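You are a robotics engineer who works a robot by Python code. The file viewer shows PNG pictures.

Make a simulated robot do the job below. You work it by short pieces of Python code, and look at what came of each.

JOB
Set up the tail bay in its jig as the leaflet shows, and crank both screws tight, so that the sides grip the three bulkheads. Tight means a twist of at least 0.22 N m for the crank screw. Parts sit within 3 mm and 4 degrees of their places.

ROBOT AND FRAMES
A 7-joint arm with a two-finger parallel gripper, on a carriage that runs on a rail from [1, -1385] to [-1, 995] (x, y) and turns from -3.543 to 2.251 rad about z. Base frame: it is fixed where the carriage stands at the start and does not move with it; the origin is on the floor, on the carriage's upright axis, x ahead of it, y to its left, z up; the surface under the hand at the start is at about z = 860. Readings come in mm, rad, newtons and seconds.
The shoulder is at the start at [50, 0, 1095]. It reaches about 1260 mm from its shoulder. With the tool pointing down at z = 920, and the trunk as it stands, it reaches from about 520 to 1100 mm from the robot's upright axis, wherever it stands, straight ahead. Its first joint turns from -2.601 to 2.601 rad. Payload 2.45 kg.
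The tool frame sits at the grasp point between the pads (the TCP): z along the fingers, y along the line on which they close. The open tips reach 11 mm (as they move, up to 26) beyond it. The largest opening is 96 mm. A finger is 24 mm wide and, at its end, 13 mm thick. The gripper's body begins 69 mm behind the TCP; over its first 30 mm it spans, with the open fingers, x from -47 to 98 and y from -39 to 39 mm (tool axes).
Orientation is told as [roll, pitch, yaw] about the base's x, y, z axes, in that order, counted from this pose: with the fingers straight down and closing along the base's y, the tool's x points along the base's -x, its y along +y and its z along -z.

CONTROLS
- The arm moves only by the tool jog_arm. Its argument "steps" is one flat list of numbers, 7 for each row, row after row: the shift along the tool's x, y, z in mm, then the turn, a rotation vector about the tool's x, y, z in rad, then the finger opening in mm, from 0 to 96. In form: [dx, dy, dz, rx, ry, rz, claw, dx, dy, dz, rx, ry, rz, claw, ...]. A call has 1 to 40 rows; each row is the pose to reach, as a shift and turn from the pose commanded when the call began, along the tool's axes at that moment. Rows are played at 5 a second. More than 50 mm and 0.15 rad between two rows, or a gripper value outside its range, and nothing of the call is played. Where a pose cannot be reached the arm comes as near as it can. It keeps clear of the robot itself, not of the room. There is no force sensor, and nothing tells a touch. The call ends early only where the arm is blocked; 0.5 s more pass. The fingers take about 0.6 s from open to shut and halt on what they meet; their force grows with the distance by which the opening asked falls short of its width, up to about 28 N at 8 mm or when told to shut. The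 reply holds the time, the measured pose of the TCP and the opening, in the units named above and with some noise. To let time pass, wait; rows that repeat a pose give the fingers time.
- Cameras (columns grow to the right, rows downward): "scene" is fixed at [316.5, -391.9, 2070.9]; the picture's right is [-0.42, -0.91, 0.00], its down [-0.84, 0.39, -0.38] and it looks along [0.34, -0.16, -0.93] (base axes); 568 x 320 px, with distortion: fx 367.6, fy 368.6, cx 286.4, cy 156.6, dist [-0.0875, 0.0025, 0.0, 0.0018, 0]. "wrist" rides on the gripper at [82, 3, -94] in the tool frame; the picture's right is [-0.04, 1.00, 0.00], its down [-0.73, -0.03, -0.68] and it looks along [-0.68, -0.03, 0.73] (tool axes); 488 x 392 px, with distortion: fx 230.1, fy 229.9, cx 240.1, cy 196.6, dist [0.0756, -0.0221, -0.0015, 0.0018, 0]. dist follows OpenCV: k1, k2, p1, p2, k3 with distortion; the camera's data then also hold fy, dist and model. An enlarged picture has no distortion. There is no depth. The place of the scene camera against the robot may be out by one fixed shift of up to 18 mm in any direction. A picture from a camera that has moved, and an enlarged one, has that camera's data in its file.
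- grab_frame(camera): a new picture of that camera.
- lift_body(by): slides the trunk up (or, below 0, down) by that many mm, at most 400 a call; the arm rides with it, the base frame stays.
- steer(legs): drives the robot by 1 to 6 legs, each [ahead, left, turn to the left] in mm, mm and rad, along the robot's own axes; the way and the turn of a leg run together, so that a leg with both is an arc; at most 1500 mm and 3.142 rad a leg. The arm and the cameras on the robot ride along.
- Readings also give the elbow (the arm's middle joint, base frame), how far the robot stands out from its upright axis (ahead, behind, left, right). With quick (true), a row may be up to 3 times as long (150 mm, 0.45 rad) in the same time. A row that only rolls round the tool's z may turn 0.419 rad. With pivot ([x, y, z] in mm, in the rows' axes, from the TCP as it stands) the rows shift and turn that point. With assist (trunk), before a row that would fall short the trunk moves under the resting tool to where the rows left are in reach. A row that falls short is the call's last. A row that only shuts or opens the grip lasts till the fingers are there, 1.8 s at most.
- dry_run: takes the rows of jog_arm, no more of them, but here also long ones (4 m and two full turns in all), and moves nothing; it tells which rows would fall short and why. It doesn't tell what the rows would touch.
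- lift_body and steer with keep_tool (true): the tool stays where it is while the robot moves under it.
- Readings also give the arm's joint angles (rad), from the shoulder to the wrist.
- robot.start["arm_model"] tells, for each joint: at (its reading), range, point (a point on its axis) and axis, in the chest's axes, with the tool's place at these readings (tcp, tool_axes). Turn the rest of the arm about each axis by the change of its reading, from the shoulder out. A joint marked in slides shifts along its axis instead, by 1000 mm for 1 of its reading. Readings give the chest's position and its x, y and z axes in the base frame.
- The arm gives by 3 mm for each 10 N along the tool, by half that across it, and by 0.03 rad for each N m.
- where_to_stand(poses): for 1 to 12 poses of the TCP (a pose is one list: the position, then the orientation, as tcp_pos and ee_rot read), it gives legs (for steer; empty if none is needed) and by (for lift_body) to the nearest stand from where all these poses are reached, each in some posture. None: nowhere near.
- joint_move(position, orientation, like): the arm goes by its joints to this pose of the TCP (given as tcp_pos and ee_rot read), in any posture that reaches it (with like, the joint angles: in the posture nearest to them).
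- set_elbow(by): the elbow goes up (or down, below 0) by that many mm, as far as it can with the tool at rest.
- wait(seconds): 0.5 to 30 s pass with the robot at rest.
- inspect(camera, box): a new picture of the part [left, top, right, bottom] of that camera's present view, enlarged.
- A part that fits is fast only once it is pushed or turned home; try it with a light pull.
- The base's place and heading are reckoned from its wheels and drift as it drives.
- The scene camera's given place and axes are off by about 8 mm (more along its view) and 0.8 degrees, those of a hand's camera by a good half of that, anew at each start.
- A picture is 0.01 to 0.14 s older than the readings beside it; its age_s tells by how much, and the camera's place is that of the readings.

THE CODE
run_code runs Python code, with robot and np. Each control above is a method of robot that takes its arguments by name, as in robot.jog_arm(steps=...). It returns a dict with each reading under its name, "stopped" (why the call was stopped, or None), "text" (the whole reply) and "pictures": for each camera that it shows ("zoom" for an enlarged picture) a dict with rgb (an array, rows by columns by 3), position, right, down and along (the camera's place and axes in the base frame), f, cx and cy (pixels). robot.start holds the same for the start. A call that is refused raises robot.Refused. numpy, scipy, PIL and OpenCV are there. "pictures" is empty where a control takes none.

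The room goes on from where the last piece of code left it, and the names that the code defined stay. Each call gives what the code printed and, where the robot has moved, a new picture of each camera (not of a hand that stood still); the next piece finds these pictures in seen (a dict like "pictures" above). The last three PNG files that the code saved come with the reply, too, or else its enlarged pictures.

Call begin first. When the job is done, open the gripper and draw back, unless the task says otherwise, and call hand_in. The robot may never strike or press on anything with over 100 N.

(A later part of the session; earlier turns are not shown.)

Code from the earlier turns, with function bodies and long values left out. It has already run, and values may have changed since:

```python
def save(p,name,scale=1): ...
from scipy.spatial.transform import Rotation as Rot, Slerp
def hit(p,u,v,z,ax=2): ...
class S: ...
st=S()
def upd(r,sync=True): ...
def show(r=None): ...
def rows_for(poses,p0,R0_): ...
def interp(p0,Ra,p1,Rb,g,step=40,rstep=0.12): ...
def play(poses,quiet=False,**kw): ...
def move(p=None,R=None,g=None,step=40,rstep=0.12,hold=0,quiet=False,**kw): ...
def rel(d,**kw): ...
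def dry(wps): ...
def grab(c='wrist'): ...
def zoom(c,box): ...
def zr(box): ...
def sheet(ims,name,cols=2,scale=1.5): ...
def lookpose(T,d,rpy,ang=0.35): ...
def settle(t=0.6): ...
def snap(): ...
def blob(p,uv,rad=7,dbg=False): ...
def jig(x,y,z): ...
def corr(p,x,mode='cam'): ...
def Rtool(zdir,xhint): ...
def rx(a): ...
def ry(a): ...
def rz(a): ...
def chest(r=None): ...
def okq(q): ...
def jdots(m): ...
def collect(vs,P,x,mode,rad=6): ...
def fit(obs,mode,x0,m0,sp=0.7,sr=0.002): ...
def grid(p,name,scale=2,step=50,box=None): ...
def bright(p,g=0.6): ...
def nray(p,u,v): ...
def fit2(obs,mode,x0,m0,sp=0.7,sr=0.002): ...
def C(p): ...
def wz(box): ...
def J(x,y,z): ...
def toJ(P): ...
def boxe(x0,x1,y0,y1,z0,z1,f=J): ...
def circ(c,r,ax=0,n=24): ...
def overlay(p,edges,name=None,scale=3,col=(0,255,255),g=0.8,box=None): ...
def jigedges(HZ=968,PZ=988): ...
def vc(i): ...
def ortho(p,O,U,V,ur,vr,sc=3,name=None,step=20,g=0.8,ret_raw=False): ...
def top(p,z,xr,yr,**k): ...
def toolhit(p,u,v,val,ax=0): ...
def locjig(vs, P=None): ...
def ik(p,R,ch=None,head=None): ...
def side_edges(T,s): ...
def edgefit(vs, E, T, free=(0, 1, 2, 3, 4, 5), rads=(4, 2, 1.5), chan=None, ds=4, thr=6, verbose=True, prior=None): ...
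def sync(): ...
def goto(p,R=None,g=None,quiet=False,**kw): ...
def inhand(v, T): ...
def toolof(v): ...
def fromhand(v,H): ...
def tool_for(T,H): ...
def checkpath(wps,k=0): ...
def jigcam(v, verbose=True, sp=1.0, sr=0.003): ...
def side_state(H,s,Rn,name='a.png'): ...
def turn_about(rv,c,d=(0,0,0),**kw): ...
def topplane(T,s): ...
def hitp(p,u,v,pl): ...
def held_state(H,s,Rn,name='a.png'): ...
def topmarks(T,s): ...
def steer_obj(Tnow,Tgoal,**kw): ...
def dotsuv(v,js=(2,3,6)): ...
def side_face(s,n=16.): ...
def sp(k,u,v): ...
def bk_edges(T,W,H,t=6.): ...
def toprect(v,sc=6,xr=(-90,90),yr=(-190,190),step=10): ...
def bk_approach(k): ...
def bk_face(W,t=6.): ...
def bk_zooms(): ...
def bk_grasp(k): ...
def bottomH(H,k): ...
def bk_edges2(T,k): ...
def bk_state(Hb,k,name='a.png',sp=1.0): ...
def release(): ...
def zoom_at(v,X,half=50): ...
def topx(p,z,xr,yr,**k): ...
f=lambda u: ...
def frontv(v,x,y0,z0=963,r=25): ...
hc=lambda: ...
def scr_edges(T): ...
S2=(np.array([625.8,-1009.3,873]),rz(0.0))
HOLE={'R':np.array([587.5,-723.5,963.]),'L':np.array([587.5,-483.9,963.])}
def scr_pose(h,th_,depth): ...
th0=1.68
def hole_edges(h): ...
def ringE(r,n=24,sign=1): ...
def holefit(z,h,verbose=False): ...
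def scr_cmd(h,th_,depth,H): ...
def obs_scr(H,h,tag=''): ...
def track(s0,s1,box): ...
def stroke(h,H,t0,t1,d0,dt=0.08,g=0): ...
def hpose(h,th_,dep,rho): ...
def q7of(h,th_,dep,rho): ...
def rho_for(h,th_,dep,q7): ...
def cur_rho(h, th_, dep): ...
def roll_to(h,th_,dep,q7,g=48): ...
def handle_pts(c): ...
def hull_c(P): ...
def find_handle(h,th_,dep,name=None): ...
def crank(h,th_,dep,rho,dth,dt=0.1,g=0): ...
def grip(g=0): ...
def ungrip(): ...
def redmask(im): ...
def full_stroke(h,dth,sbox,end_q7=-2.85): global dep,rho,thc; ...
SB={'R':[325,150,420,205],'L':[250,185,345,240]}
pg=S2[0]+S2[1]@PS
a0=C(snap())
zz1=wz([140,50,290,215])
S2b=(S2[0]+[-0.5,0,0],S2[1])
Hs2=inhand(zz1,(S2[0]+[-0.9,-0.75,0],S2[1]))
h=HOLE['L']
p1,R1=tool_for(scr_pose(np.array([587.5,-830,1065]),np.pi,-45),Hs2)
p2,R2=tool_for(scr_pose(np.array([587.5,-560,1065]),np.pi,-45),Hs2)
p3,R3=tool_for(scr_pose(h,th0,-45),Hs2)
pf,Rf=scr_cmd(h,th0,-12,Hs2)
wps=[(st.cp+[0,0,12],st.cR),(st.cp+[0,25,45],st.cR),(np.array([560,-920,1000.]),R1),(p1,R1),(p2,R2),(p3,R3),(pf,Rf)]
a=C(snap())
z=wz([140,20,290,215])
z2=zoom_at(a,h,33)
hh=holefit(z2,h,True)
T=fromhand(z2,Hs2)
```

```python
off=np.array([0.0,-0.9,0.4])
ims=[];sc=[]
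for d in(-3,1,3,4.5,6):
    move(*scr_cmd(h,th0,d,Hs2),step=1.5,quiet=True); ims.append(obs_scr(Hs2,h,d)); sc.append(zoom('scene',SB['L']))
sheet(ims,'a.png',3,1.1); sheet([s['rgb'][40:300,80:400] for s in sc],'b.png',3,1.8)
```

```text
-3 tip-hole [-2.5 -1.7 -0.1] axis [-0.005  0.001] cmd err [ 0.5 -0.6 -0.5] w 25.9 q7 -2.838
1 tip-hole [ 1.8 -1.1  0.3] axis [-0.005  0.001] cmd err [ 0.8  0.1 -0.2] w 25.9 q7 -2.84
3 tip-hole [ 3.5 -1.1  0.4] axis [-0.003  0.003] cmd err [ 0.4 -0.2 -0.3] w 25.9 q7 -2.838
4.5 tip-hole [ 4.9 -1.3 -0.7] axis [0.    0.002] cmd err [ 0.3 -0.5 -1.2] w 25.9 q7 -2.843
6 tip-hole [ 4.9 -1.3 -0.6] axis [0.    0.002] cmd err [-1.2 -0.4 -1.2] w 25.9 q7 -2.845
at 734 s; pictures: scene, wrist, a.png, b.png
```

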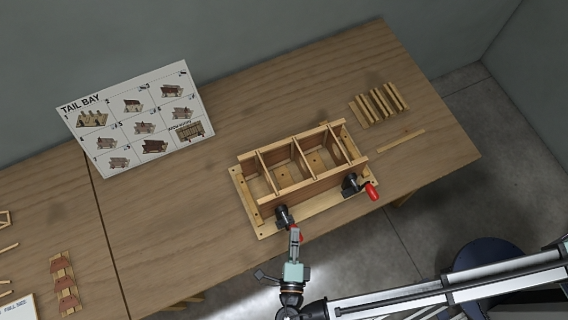

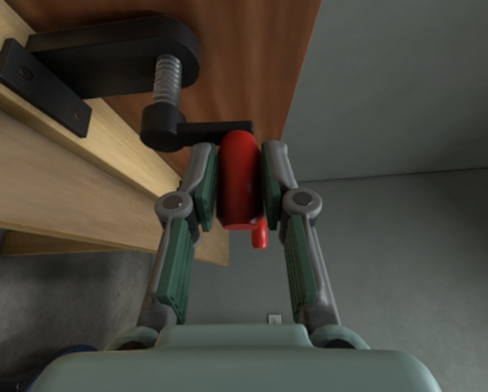

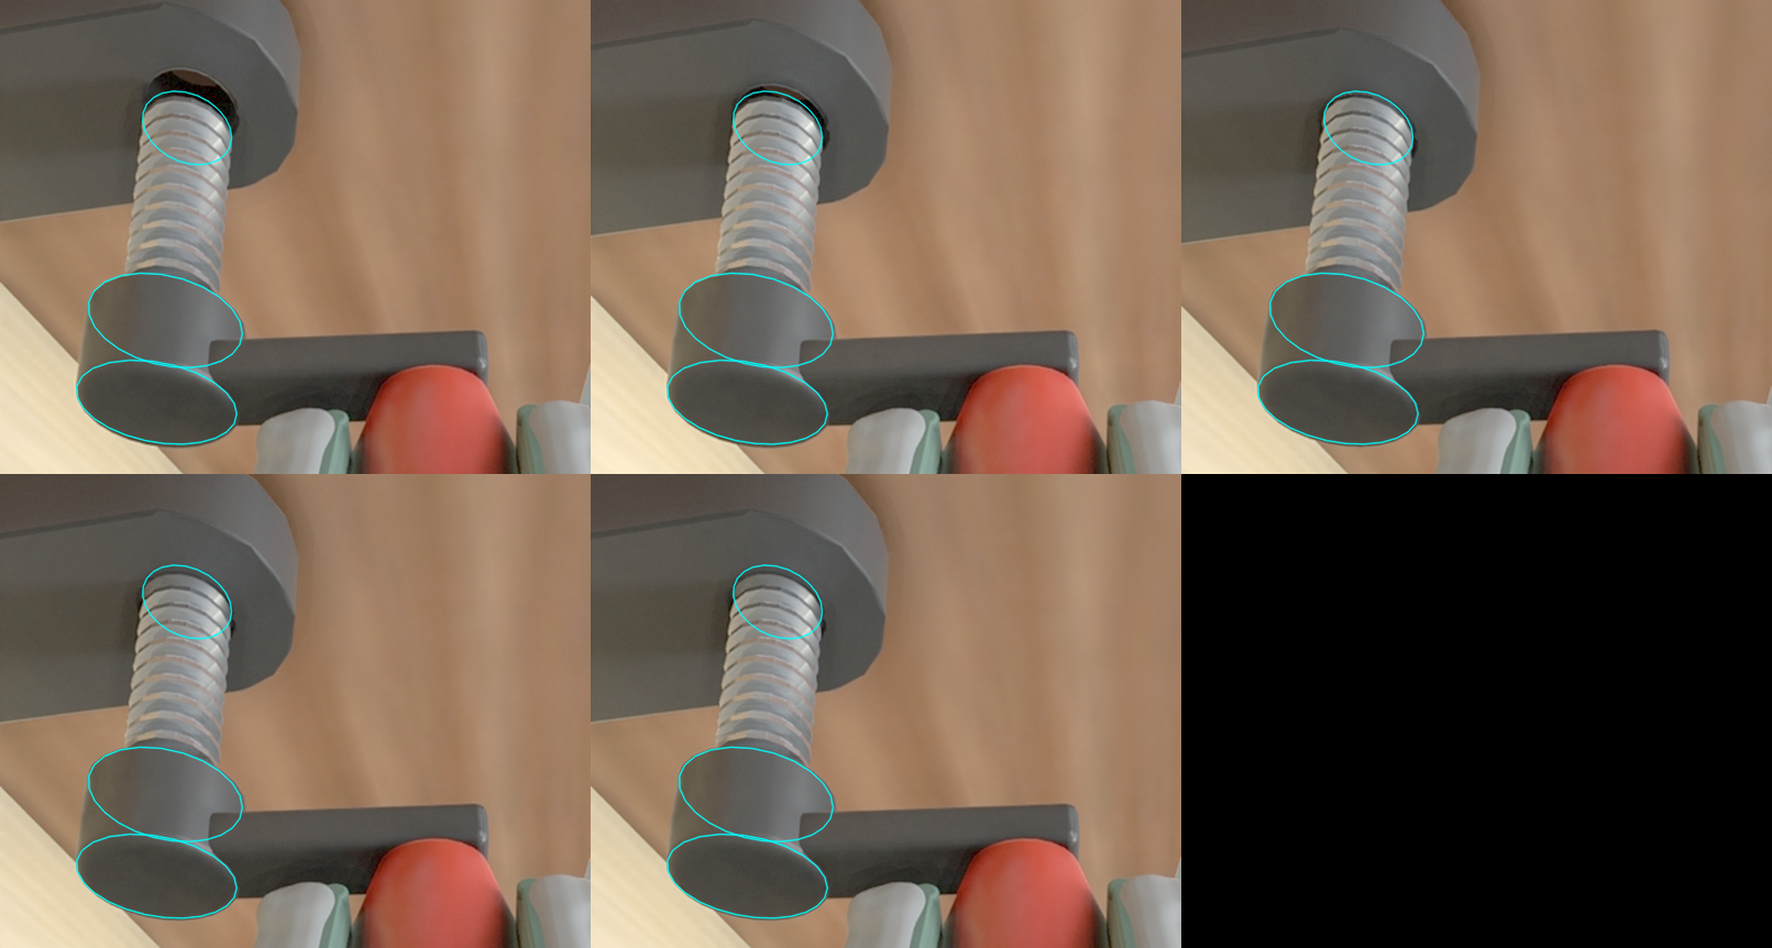

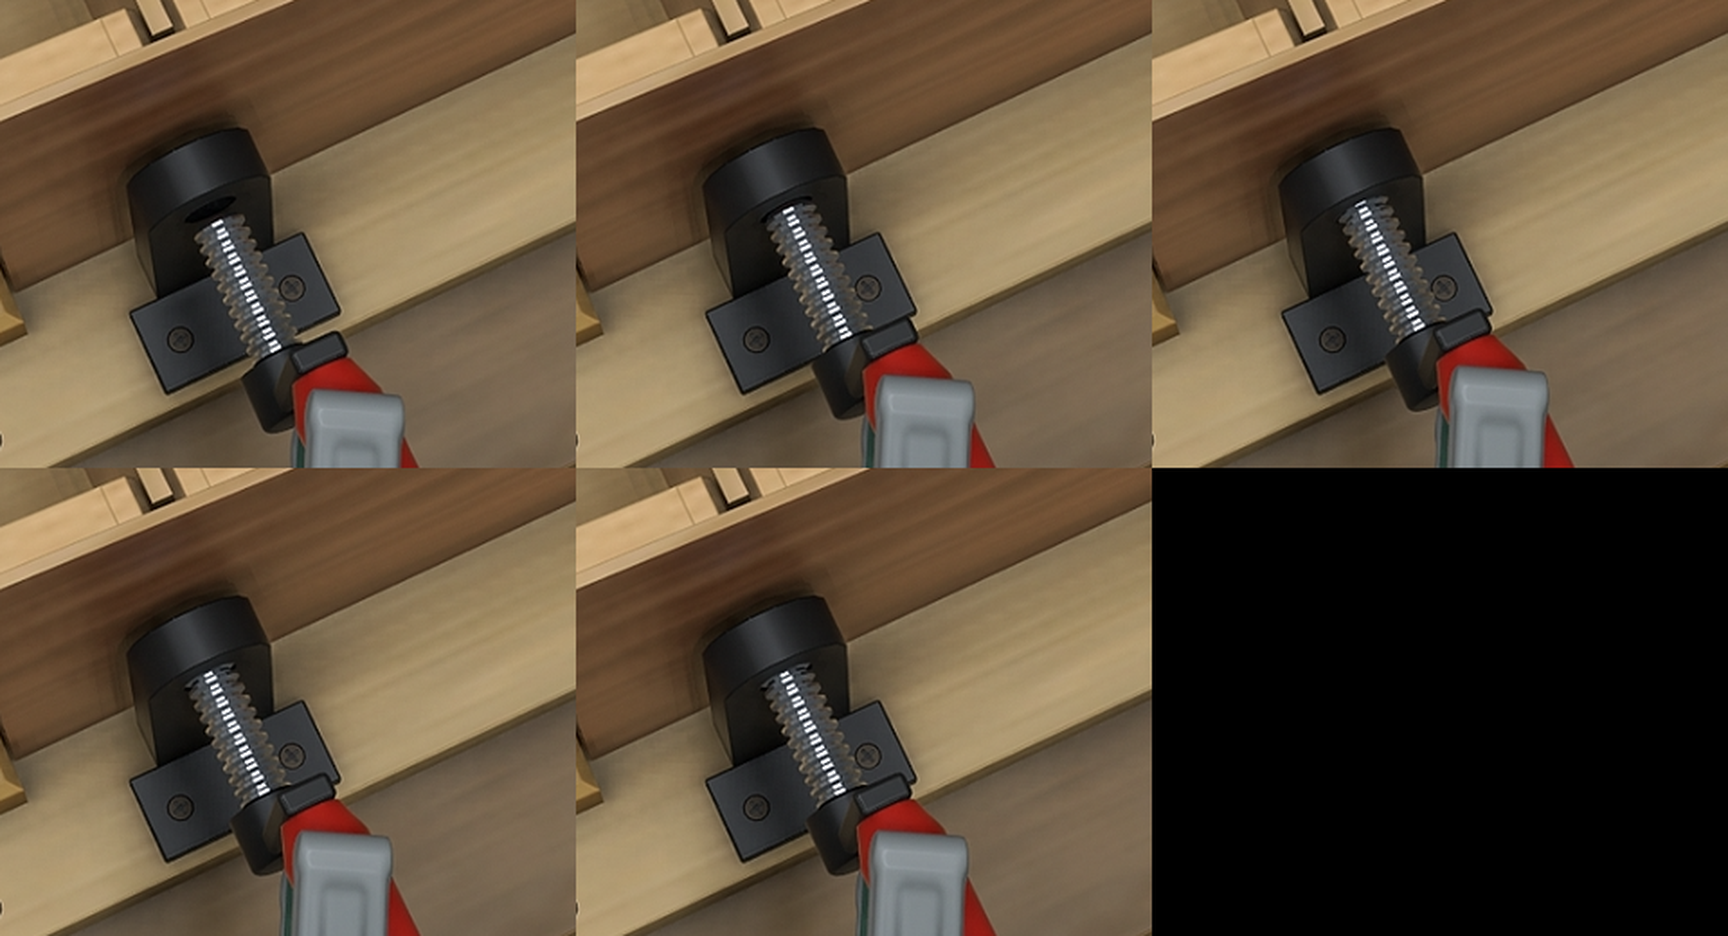

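```python
off=np.array([0.0,-0.7,0.2])
dep=6.0; thc=th0; ims=[];sc=[]
for i in range(4):
    dep,r=stroke(h,Hs2,thc,thc+1.395,dep); thc+=1.395
    ims.append(obs_scr(Hs2,h,'th %.2f dep %.1f'%(thc,dep))); sc.append(zoom('scene',SB['L']))
    if r['stopped']: break
sheet(ims,'a.png',2,1.3); sheet([s['rgb'][40:300,80:400] for s in sc],'b.png',2,2)
```

```text
th 3.08 dep 6.9 tip-hole [ 6. -1. -1.] axis [-0.002 -0.003] cmd err [-1.  -0.2 -0.9] w 25.9 q7 -1.641
th 4.47 dep 7.8 tip-hole [ 6.8  0.3 -0.9] axis [ 0.002 -0.002] cmd err [-1.   0.6 -0.9] w 25.9 q7 0.127
th 5.87 dep 8.7 tip-hole [6.9 0.2 0.4] axis [0.001 0.003] cmd err [-1.8  0.7 -0.1] w 25.9 q7 1.693
th 7.26 dep 9.6 tip-hole [ 8.7 -0.4  0. ] axis [-0.003 -0.   ] cmd err [-0.7  0.6 -0.2] w 25.9 q7 2.817
at 752 s; pictures: scene, wrist, a.png, b.png
```

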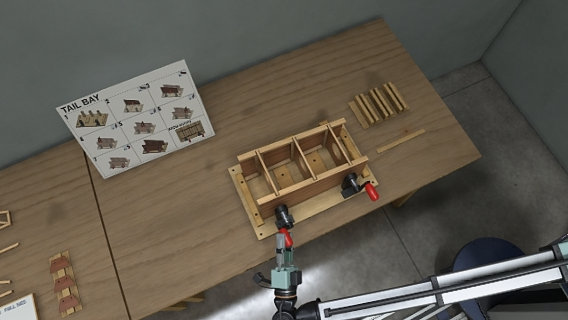

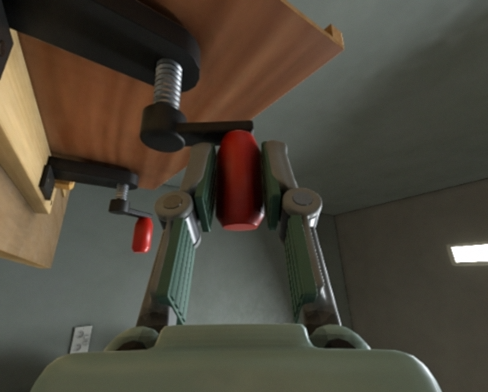

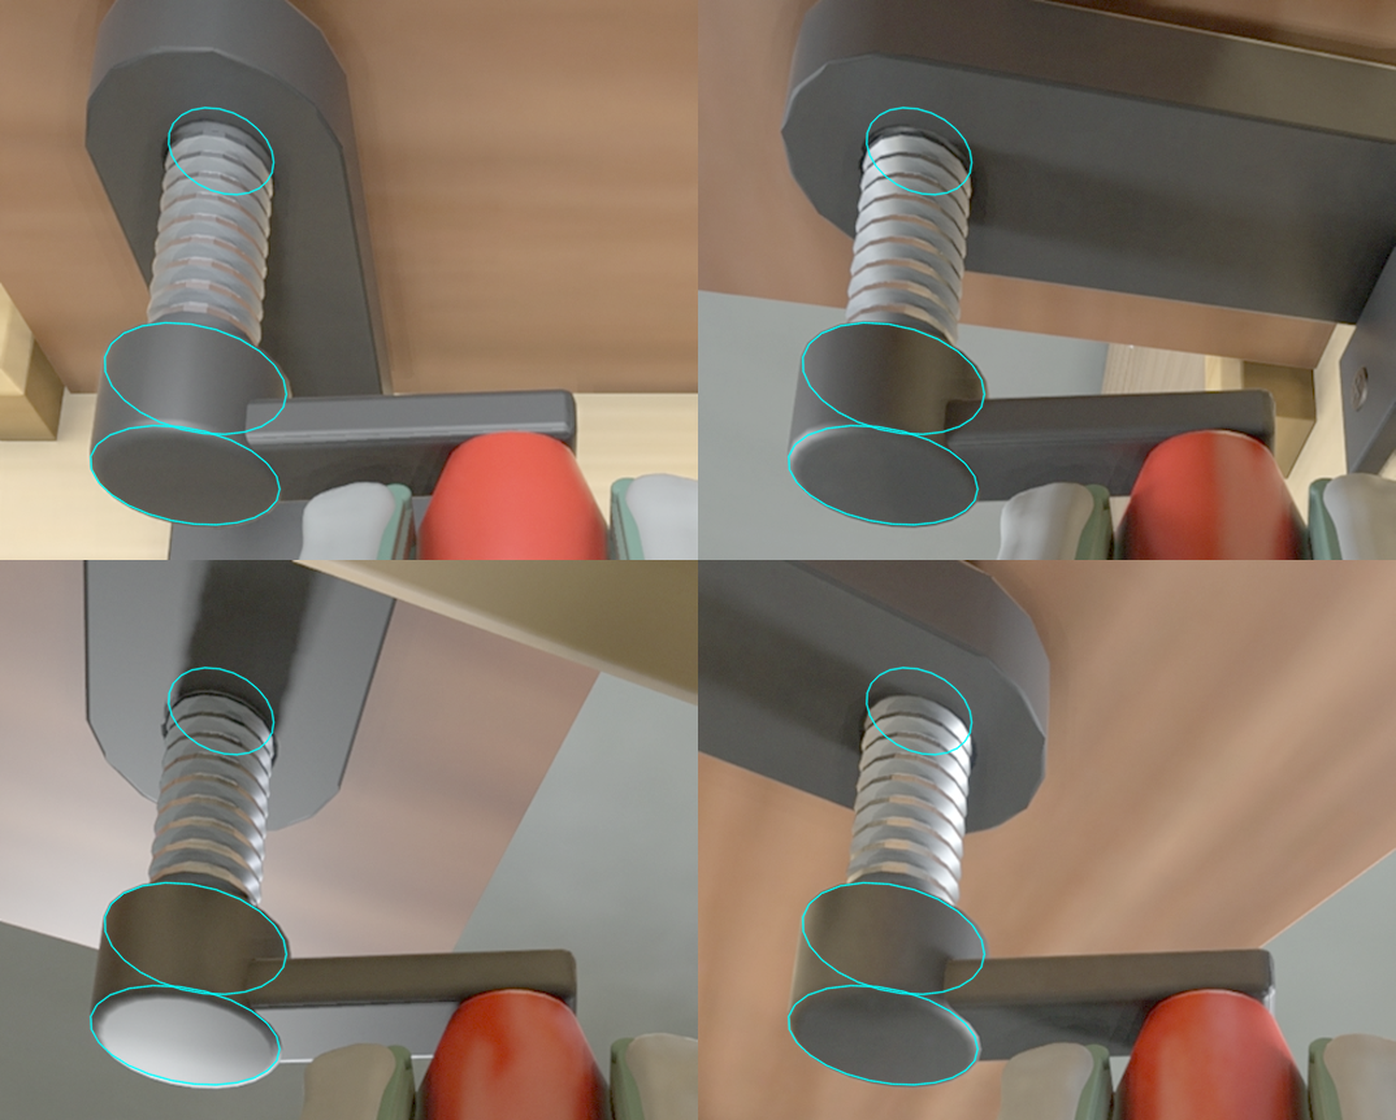

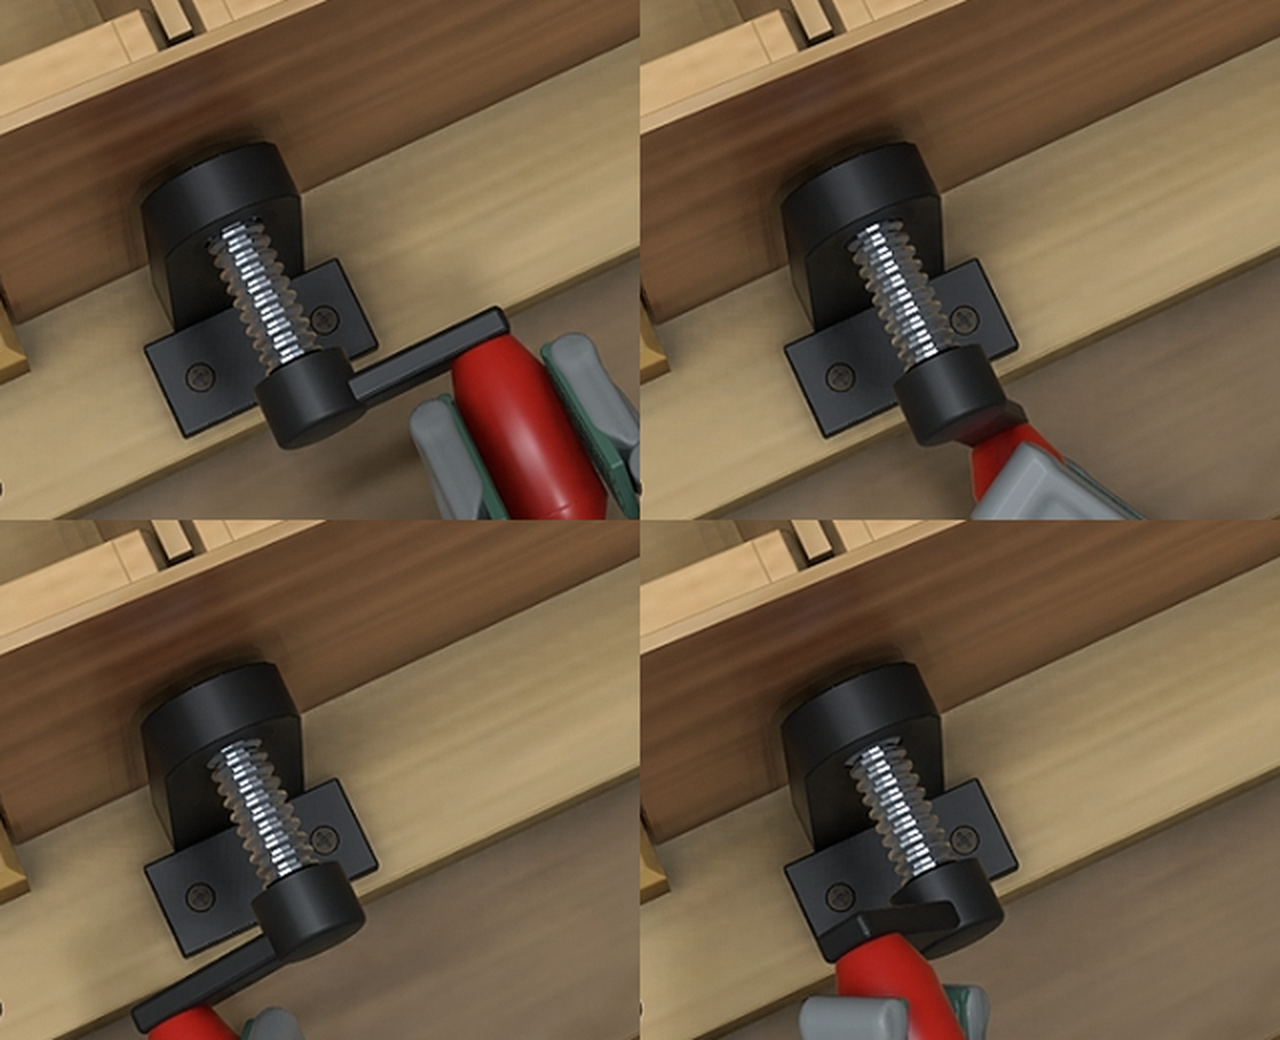

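```python
s0=zoom('scene',SB['L'])
move(*scr_cmd(h,thc,5.5,Hs2),step=1,quiet=True); obs_scr(Hs2,h,5.5); s=zoom('scene',SB['L'])
dd,q=track(s0,s,[185,205,265,240]); c=np.array([225,220]); mv=hit(s,*(c+dd),963)-hit(s0,*c,963); print(mv,q)
move(*scr_cmd(h,thc,8.3,Hs2),step=1,quiet=True)
if abs(mv[0])<0.3:
    move(g=30,hold=2,quiet=True); move(g=50,hold=2,quiet=True); settle(1.0)
    dep=8.3; thc-=0.01; rho=thc-np.pi
    move(*hpose(h,thc,dep,rho),rstep=0.08,step=10)
    find_handle(h,thc,dep,'b.png')
save(zoom('scene',SB['L']),'a.png',1.5)
```

```text
5.5 tip-hole [ 8.7 -0.3  0.1] axis [-0.001  0.   ] cmd err [ 3.2  0.5 -0.2] w 25.9 q7 2.819
[-0.04  -0.034  0.   ] 0.9949612
t 760.1 p [499.7, -459.3, 1000.2] rot [1.572, -0.602, -1.576] w 50.0 q [-1.323, 1.351, 0.232, 0.232, -1.63, -1.321, 2.768] stop None err [-0.4 -0.3 -0. ] [ 0.002 -0.001 -0.005]
handle-TCP tangential 0.32 radial 0.54 area ratio 0.946
at 761 s; pictures: scene, wrist, b.png, a.png
```

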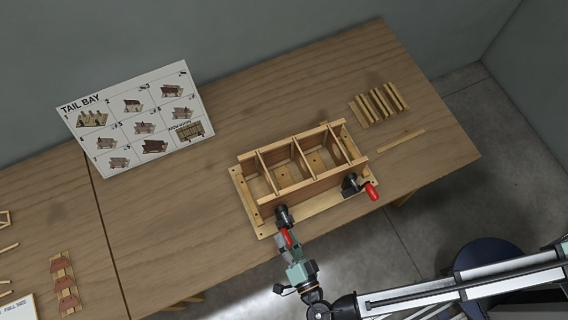

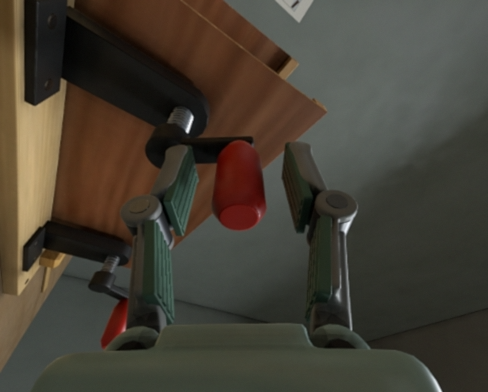

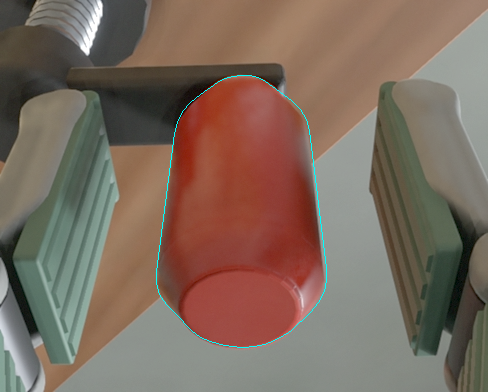

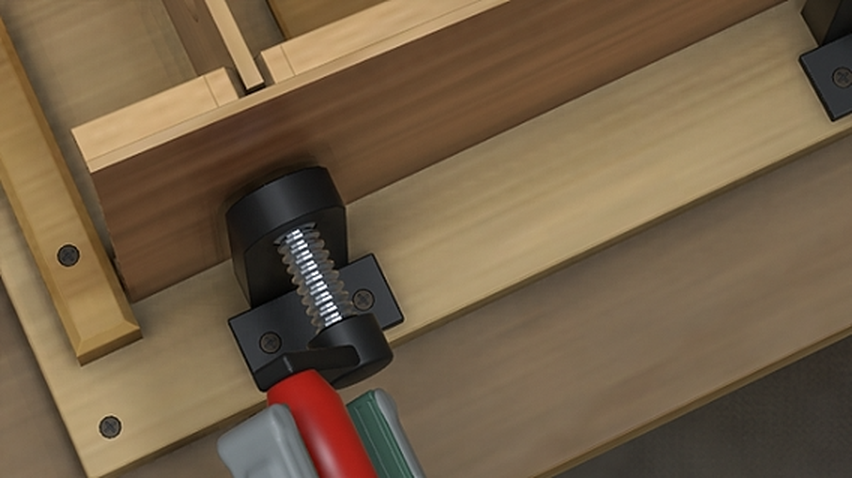

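```python
ims=[full_stroke(h,d,SB['L']) for d in(4.3,5.68,5.68,4.3)]
sheet(ims,'a.png',2,1.5)
```

```text
handle-TCP tangential 0.11 radial 0.57 area ratio 0.948
t 782.4 p [502.8, -461.1, 923.9] rot [-1.566, -1.224, 1.562] w 25.7 q [-1.318, 1.272, 0.243, 0.243, -1.648, -1.323, 1.531] stop None err [-0.  -0.2 -1. ] [ 0.001  0.002 -0.004]
handle-TCP tangential 0.80 radial -0.85 area ratio 0.939
theta 5.27 dep 11.04
handle-TCP tangential 0.19 radial -1.56 area ratio 0.913
t 807.4 p [506.6, -486.9, 917.4] rot [1.572, -0.616, -1.579] w 25.9 q [-1.307, 1.258, 0.232, 0.232, -1.656, -1.318, 2.848] stop None err [ 0.1 -0.1 -0.9] [ 0.004 -0.001 -0.008]
handle-TCP tangential -0.37 radial -0.83 area ratio 0.933
theta 4.66 dep 14.65
handle-TCP tangential 0.54 radial -1.28 area ratio 0.991
t 835.3 p [509.9, -511.5, 927.5] rot [1.573, -0.632, -1.576] w 26.0 q [-1.295, 1.26, 0.218, 0.218, -1.662, -1.302, 2.831] stop None err [-0.2  0.4  0.1] [ 0.004 -0.002 -0.004]
handle-TCP tangential -0.86 radial -1.88 area ratio 0.921
theta 4.06 dep 18.27
handle-TCP tangential -0.20 radial -1.35 area ratio 1.003
t 859.7 p [512.2, -504.8, 1002.5] rot [-1.564, -1.129, 1.564] w 26.1 q [-1.293, 1.344, 0.211, 0.211, -1.635, -1.29, 1.367] stop None err [-0.6  1.6 -0.1] [ 0.002  0.003 -0.001]
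handle-TCP tangential -0.08 radial -0.43 area ratio 0.942
theta 2.08 dep 21.01
at 863 s; pictures: scene, wrist, a.png
```

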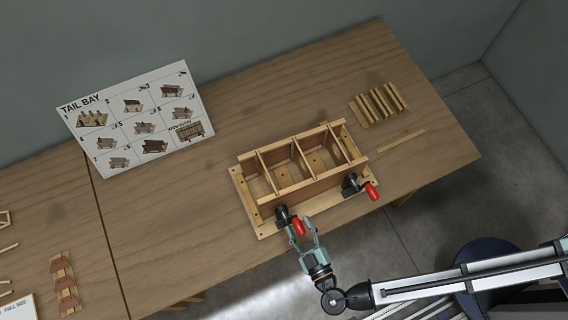

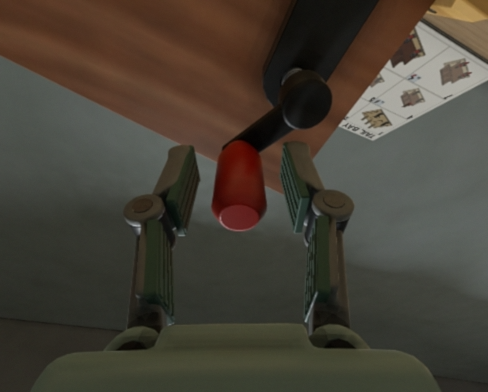

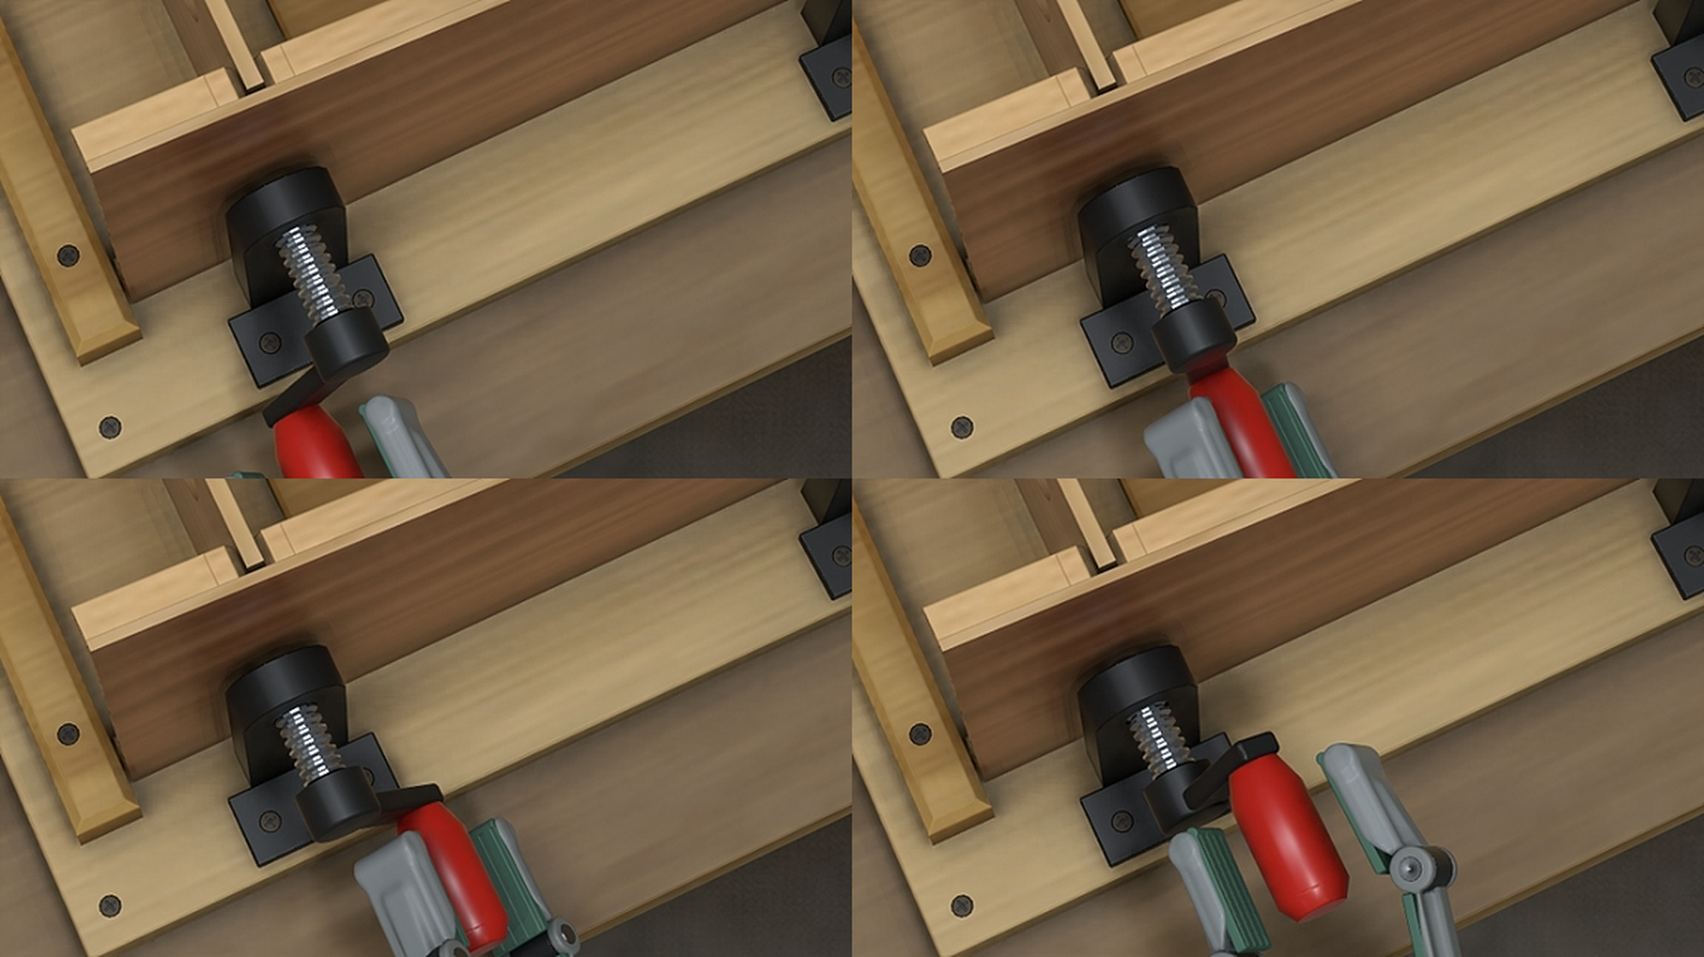

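```python
def set_rho(h,th_,dep,r1,g=48):
    r0=cur_rho(h,th_,dep); n=max(1,int(np.ceil(abs(r1-r0)/0.14)))
    play([(*hpose(h,th_,dep,r),g) for r in np.linspace(r0,r1,n+1)[1:]],quiet=True); return r1
rho=set_rho(h,thc,dep,thc%(2*np.pi)-np.pi/2); find_handle(h,thc,dep); show()
grip()
ref={'L':zoom('scene',SB['L']),'R':zoom('scene',SB['R'])}
TBOX={'L':([40,75,85,120],1068),'R':([225,25,268,62],1018)}
def side_shift(k):
    s=zoom('scene',SB[k]); b,zz=TBOX[k]; dd,q=track(ref[k],s,b); c=np.array([(b[0]+b[2])/2,(b[1]+b[3])/2])
    return (hit(s,*(c+dd),zz)-hit(ref[k],*c,zz))[:2],s
def lag():
    a=C(snap()); p,R=toolof(a); e=p-st.cp; t=np.array([0,-np.sin(thc),np.cos(thc)]); rd=np.array([0,np.cos(thc),np.sin(thc)])
    return e@t,e@rd,e[0],Rot.from_matrix(R@st.cR.T).as_rotvec()[0]
LOG=[]
def step(dth,k):
    global thc,dep,rho
    thc,dep,rho,r=crank(h,thc,dep,rho,dth,dt=0.05)
    L=lag(); sl,s1=side_shift('L'); sr,s2=side_shift('R')
    print('th %.2f dep %.2f lag t %.2f r %.2f x %.2f roll %.4f | side L'%(thc%(2*np.pi),dep,*L),sl.round(2),'R',sr.round(2),'w',st.w,r['stopped'] or '')
    LOG.append((k,thc,dep,*L,sl[0],sr[0])); return L,sl,sr,(s1 if k=='L' else s2),r
for i in range(12):
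    L,sl,sr,s,r=step(0.2,'L')
    if sl[0]>0.5 or L[0]<-2 or r['stopped']: break
sheet([ref['L'],s],'a.png',2,1.6)
```

```text
handle-TCP tangential -1.18 radial 1.22 area ratio 0.940
t 866.8 p [513.3, -506.6, 1001.7] rot [-1.562, 1.064, 1.579] w 47.6 q [-1.293, 1.344, 0.211, 0.211, -1.634, -1.288, -0.829] stop None err [ 0.5 -0.2 -0.9] [0.    0.004 0.001]
th 2.28 dep 21.13 lag t 0.09 r -1.03 x -0.05 roll -0.0037 | side L [-0.  0.] R [ 0.01 -0.  ] w 25.9 
th 2.48 dep 21.26 lag t -0.22 r -0.65 x 0.23 roll -0.0005 | side L [-0.  0.] R [ 0.01 -0.01] w 25.9 
th 2.68 dep 21.39 lag t -0.08 r -1.21 x -0.11 roll -0.0003 | side L [-0.01  0.  ] R [ 0.01 -0.01] w 25.9 
th 2.88 dep 21.52 lag t 0.60 r -0.43 x -0.02 roll -0.0013 | side L [-0.01  0.  ] R [ 0.01 -0.  ] w 25.9 
th 3.08 dep 21.64 lag t 0.77 r -0.21 x -0.19 roll -0.0006 | side L [-0.01  0.  ] R [ 0.01 -0.01] w 25.9 
th 3.28 dep 21.77 lag t 0.19 r -1.00 x 0.37 roll -0.0013 | side L [-0.  0.] R [ 0.01 -0.01] w 25.9 
th 3.48 dep 21.90 lag t 0.63 r -0.14 x 0.30 roll -0.0041 | side L [-0.01  0.  ] R [ 0.01 -0.01] w 25.9 
th 3.68 dep 22.03 lag t -0.03 r -0.49 x -0.90 roll -0.0012 | side L [-0.  0.] R [ 0.01 -0.01] w 25.9 
th 3.88 dep 22.15 lag t 1.02 r -0.62 x -0.40 roll -0.0039 | side L [-0.01  0.  ] R [ 0.01 -0.01] w 25.9 
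th 4.08 dep 22.28 lag t 0.41 r -0.24 x 0.05 roll -0.0027 | side L [0.03 0.01] R [0.04 0.01] w 25.9 
th 4.28 dep 22.41 lag t 0.58 r -0.88 x 0.51 roll -0.0044 | side L [ 0.28 -0.08] R [0.27 0.09] w 25.9 
th 4.48 dep 22.53 lag t 0.16 r -0.02 x 0.15 roll 0.0000 | side L [0.58 0.03] R [ 0.42 -0.16] w 25.9
at 891 s; pictures: scene, wrist, a.png
```

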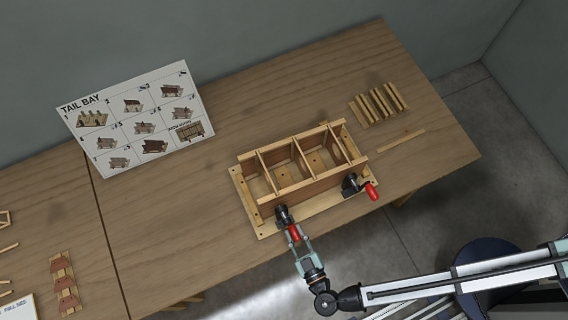

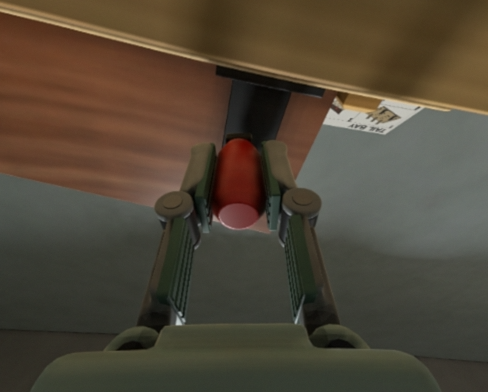

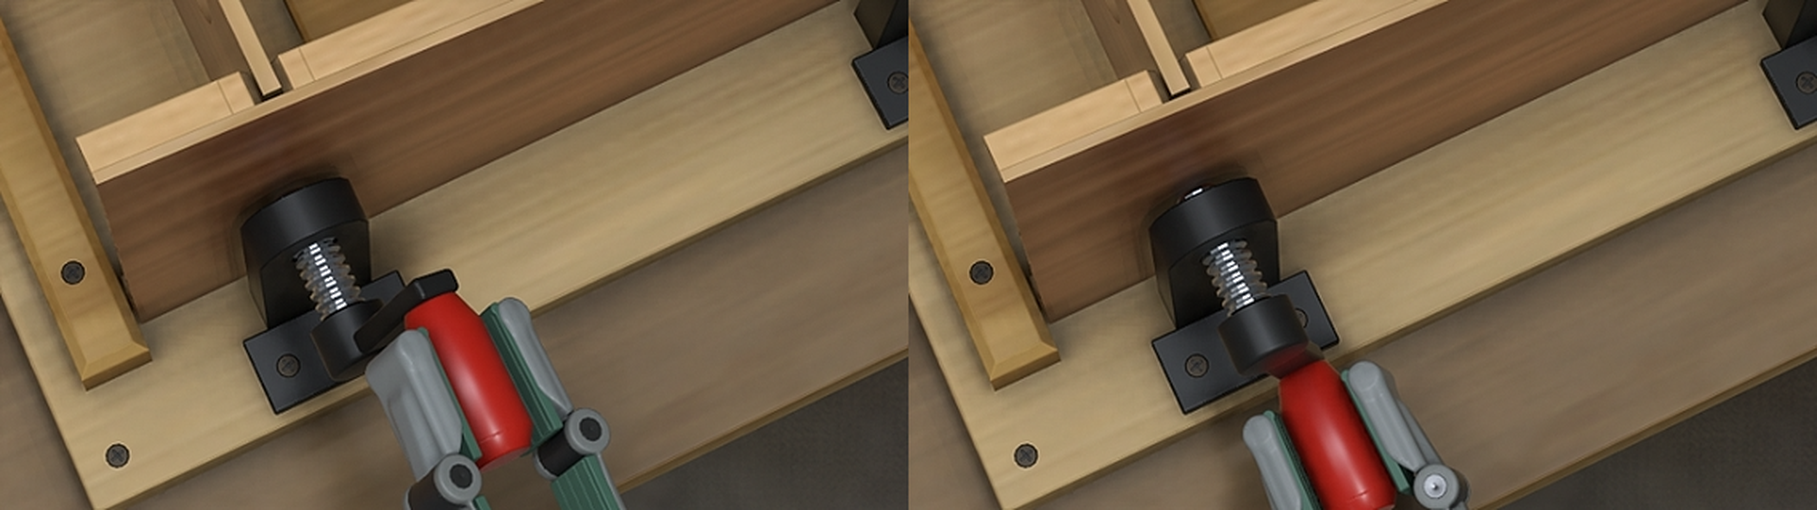

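```python
for i in range(4):
    L,sl,sr,s,r=step(0.16,'L')
    if L[0]<-1.5 or r['stopped']: break
print(st.q)
save(s,'a.png',1)
```

```text
th 4.64 dep 22.64 lag t 0.62 r -0.57 x -0.07 roll -0.0021 | side L [0.81 0.1 ] R [ 0.59 -0.08] w 25.9 
th 4.80 dep 22.74 lag t 0.50 r -0.03 x 0.62 roll 0.0010 | side L [1.02 0.01] R [0.68 0.06] w 25.9 
th 4.96 dep 22.84 lag t 0.41 r -0.26 x 0.51 roll -0.0072 | side L [1.23 0.06] R [0.85 0.13] w 25.9 
th 5.12 dep 22.94 lag t 0.01 r -0.50 x 0.48 roll -0.0032 | side L [ 1.46 -0.03] R [ 0.91 -0.13] w 25.9 
[-1.304  1.269  0.241  0.241 -1.656 -1.307  2.286]
at 899 s; pictures: scene, wrist, a.png
```

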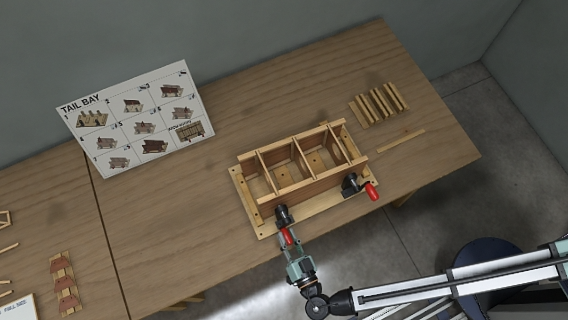

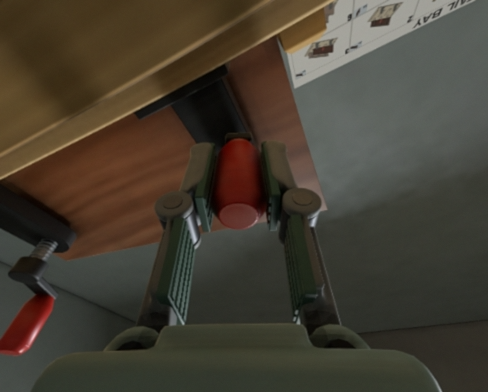

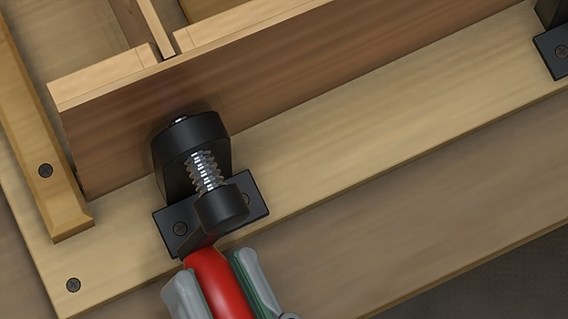

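```python
print(TBOX,SB)
z1=zoom('scene',[50,55,220,180]); save(z1,'a.png',2)
z2=zoom('scene',[220,110,390,240]); save(z2,'b.png',2)
```

```text
{'L': ([40, 75, 85, 120], 1068), 'R': ([225, 25, 268, 62], 1018)} {'R': [325, 150, 420, 205], 'L': [250, 185, 345, 240]}
at 899 s; pictures: a.png, b.png
```

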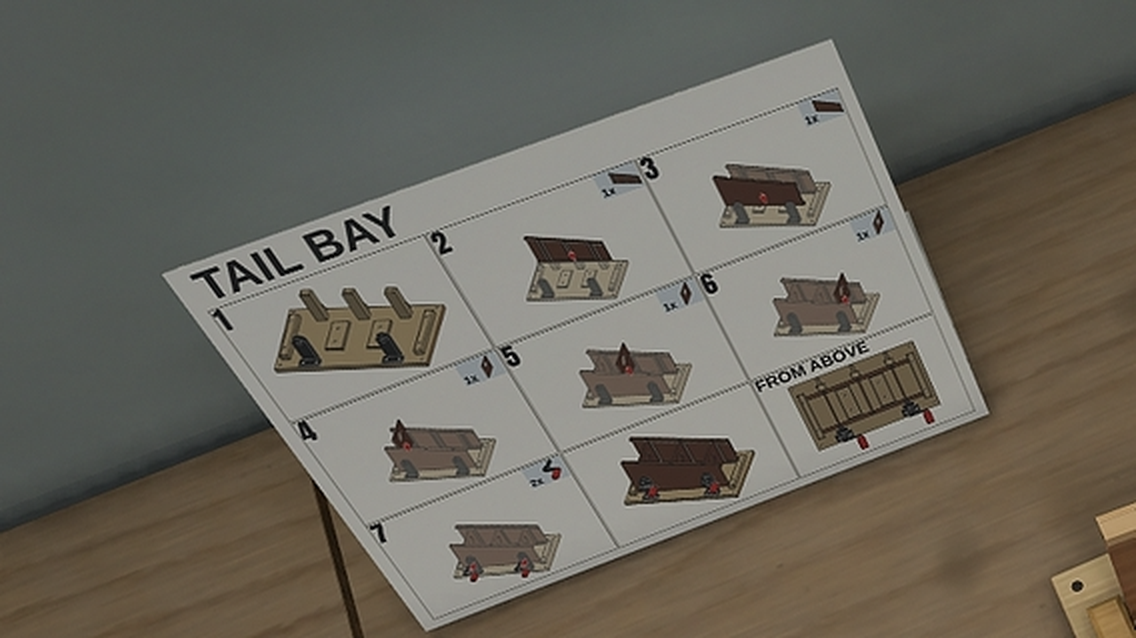

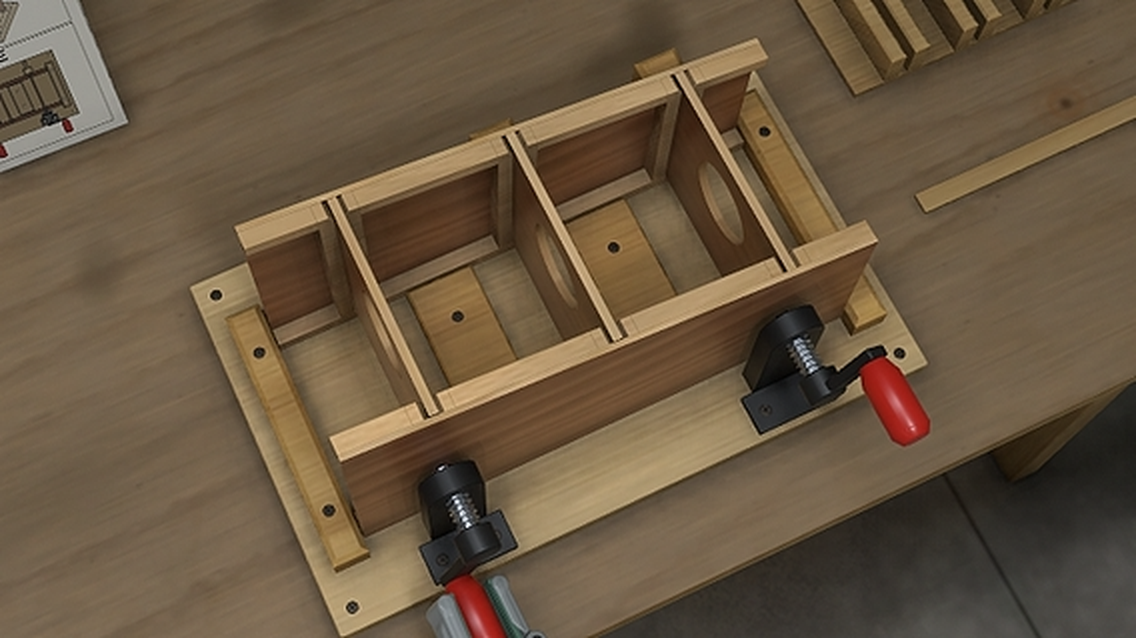

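```python
ungrip()
print(find_handle(h,thc,dep))
rho=set_rho(h,thc,dep,thc%(2*np.pi)+np.pi/2-2*np.pi)
print(st.q, rho)
print(find_handle(h,thc,dep,'a.png'))
```

```text
handle-TCP tangential 0.31 radial 0.50 area ratio 0.952
(np.float64(0.30671898799543185), np.float64(0.5004705430329497))
[-1.304  1.269  0.241  0.241 -1.656 -1.304 -0.857] 0.4048697908969583
handle-TCP tangential -0.42 radial -5.83 area ratio 1.036
(np.float64(-0.4158940314073407), np.float64(-5.828618160878098))
at 907 s; pictures: scene, wrist, a.png
```

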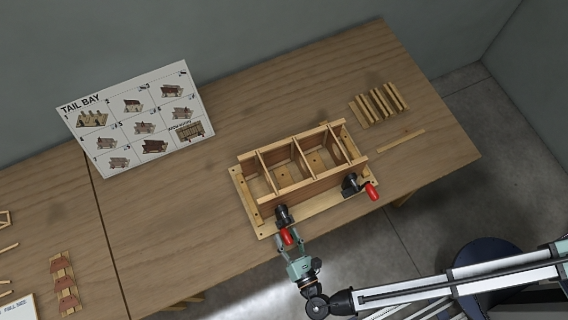

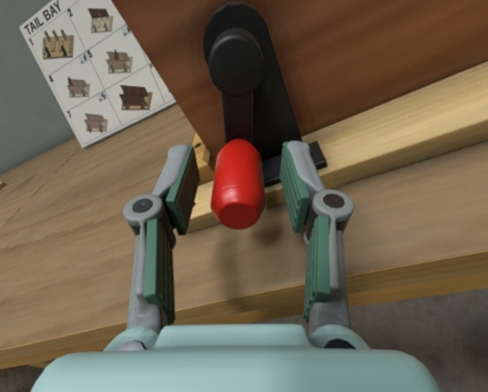

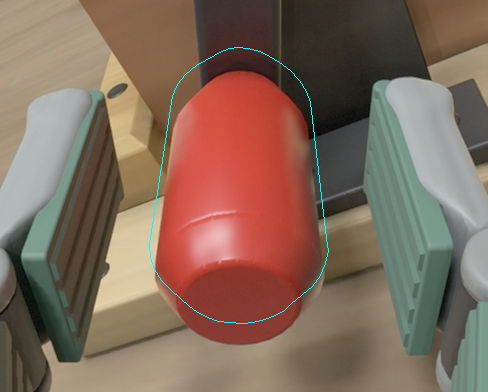

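```python
grip(); print(st.w, lag())
for i in range(8):
    L,sl,sr,s,r=step(0.12,'L')
    if L[0]<-1.3 or r['stopped']: break
print(st.q)
save(s,'a.png',1)
```

```text
26.1 (np.float64(0.55981499270094), np.float64(0.8317478352626569), np.float64(0.5199345213546849), np.float64(-0.0023011543598956672))
th 5.24 dep 23.02 lag t 0.08 r -0.13 x -0.36 roll 0.0013 | side L [1.6  0.01] R [ 1.02 -0.11] w 26.1 
th 5.36 dep 23.10 lag t -0.23 r 0.77 x -0.18 roll -0.0025 | side L [1.73 0.07] R [ 1.12 -0.08] w 25.6 
th 5.48 dep 23.17 lag t 0.04 r 0.42 x -0.22 roll -0.0045 | side L [1.89 0.12] R [ 1.2  -0.05] w 25.6 
th 5.60 dep 23.25 lag t 0.35 r 0.81 x 0.05 roll -0.0027 | side L [1.95 0.02] R [ 1.18 -0.05] w 25.6 
th 5.72 dep 23.32 lag t -0.33 r 0.82 x -0.12 roll 0.0016 | side L [2.07 0.04] R [ 1.16 -0.05] w 25.6 
th 5.84 dep 23.40 lag t -0.28 r 0.14 x -0.24 roll -0.0021 | side L [2.16 0.06] R [ 1.15 -0.05] w 25.6 
th 5.96 dep 23.48 lag t 0.67 r -0.22 x -0.29 roll -0.0029 | side L [2.25 0.09] R [ 1.13 -0.04] w 25.8 
th 6.08 dep 23.55 lag t -0.40 r 0.35 x -0.18 roll -0.0027 | side L [2.34 0.12] R [ 1.1  -0.05] w 25.8 
[-1.311  1.309  0.248  0.248 -1.642 -1.309  0.063]
at 923 s; pictures: scene, wrist, a.png
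```

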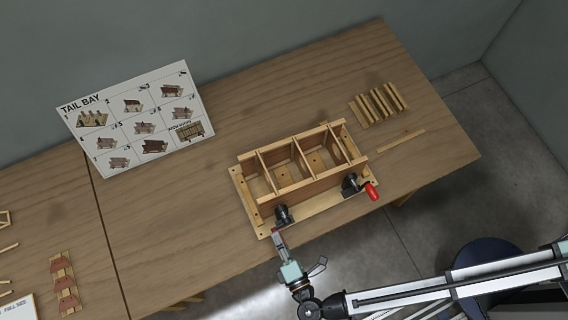

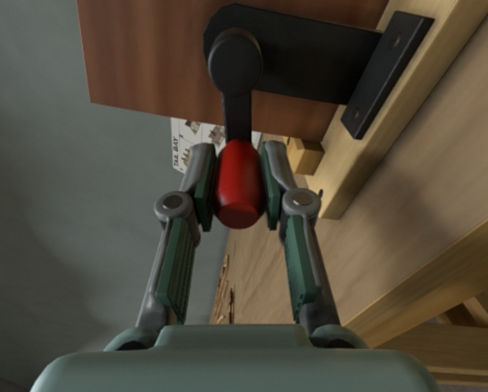

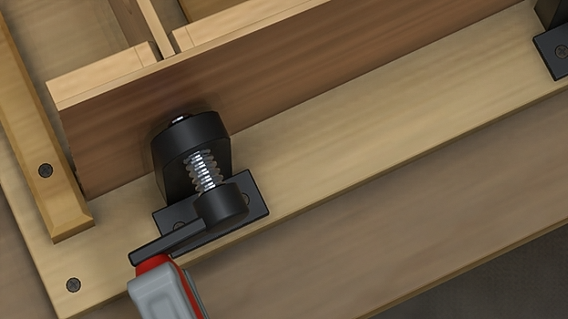

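```python
for i in range(10):
    L,sl,sr,s,r=step(0.09,'L')
    if L[0]<-1.3 or r['stopped']: break
print(st.q)
save(s,'a.png',1)
```

```text
th 6.17 dep 23.61 lag t -0.85 r -0.11 x 0.18 roll -0.0045 | side L [2.41 0.14] R [ 1.08 -0.06] w 25.8 
th 6.26 dep 23.67 lag t -0.11 r -0.36 x 0.94 roll -0.0075 | side L [2.49 0.15] R [ 1.07 -0.06] w 25.8 
th 0.06 dep 23.73 lag t -0.22 r 0.65 x 0.28 roll -0.0021 | side L [2.53 0.03] R [ 1.05 -0.05] w 25.8 
th 0.15 dep 23.78 lag t -1.05 r 0.91 x -0.05 roll -0.0048 | side L [2.61 0.05] R [ 1.04 -0.05] w 25.8 
th 0.24 dep 23.84 lag t -0.45 r 0.52 x 0.43 roll -0.0043 | side L [2.68 0.08] R [ 1.02 -0.05] w 25.8 
th 0.33 dep 23.90 lag t -0.60 r -0.09 x -0.26 roll -0.0058 | side L [2.74 0.1 ] R [ 0.99 -0.05] w 25.8 
th 0.42 dep 23.95 lag t -0.42 r 0.22 x -0.93 roll -0.0052 | side L [2.77 0.12] R [1.03 0.27] w 25.8 
th 0.51 dep 24.01 lag t -0.63 r 0.44 x 0.52 roll -0.0009 | side L [2.77 0.13] R [0.93 0.24] w 25.8 
th 0.60 dep 24.07 lag t -0.81 r -0.07 x -0.24 roll -0.0033 | side L [2.77 0.17] R [0.83 0.22] w 25.8 
th 0.69 dep 24.13 lag t -1.18 r -0.10 x -0.37 roll -0.0019 | side L [2.78 0.18] R [0.75 0.19] w 25.8 
[-1.307  1.344  0.239  0.239 -1.637 -1.302  0.929]
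at 938 s; pictures: scene, wrist, a.png
```

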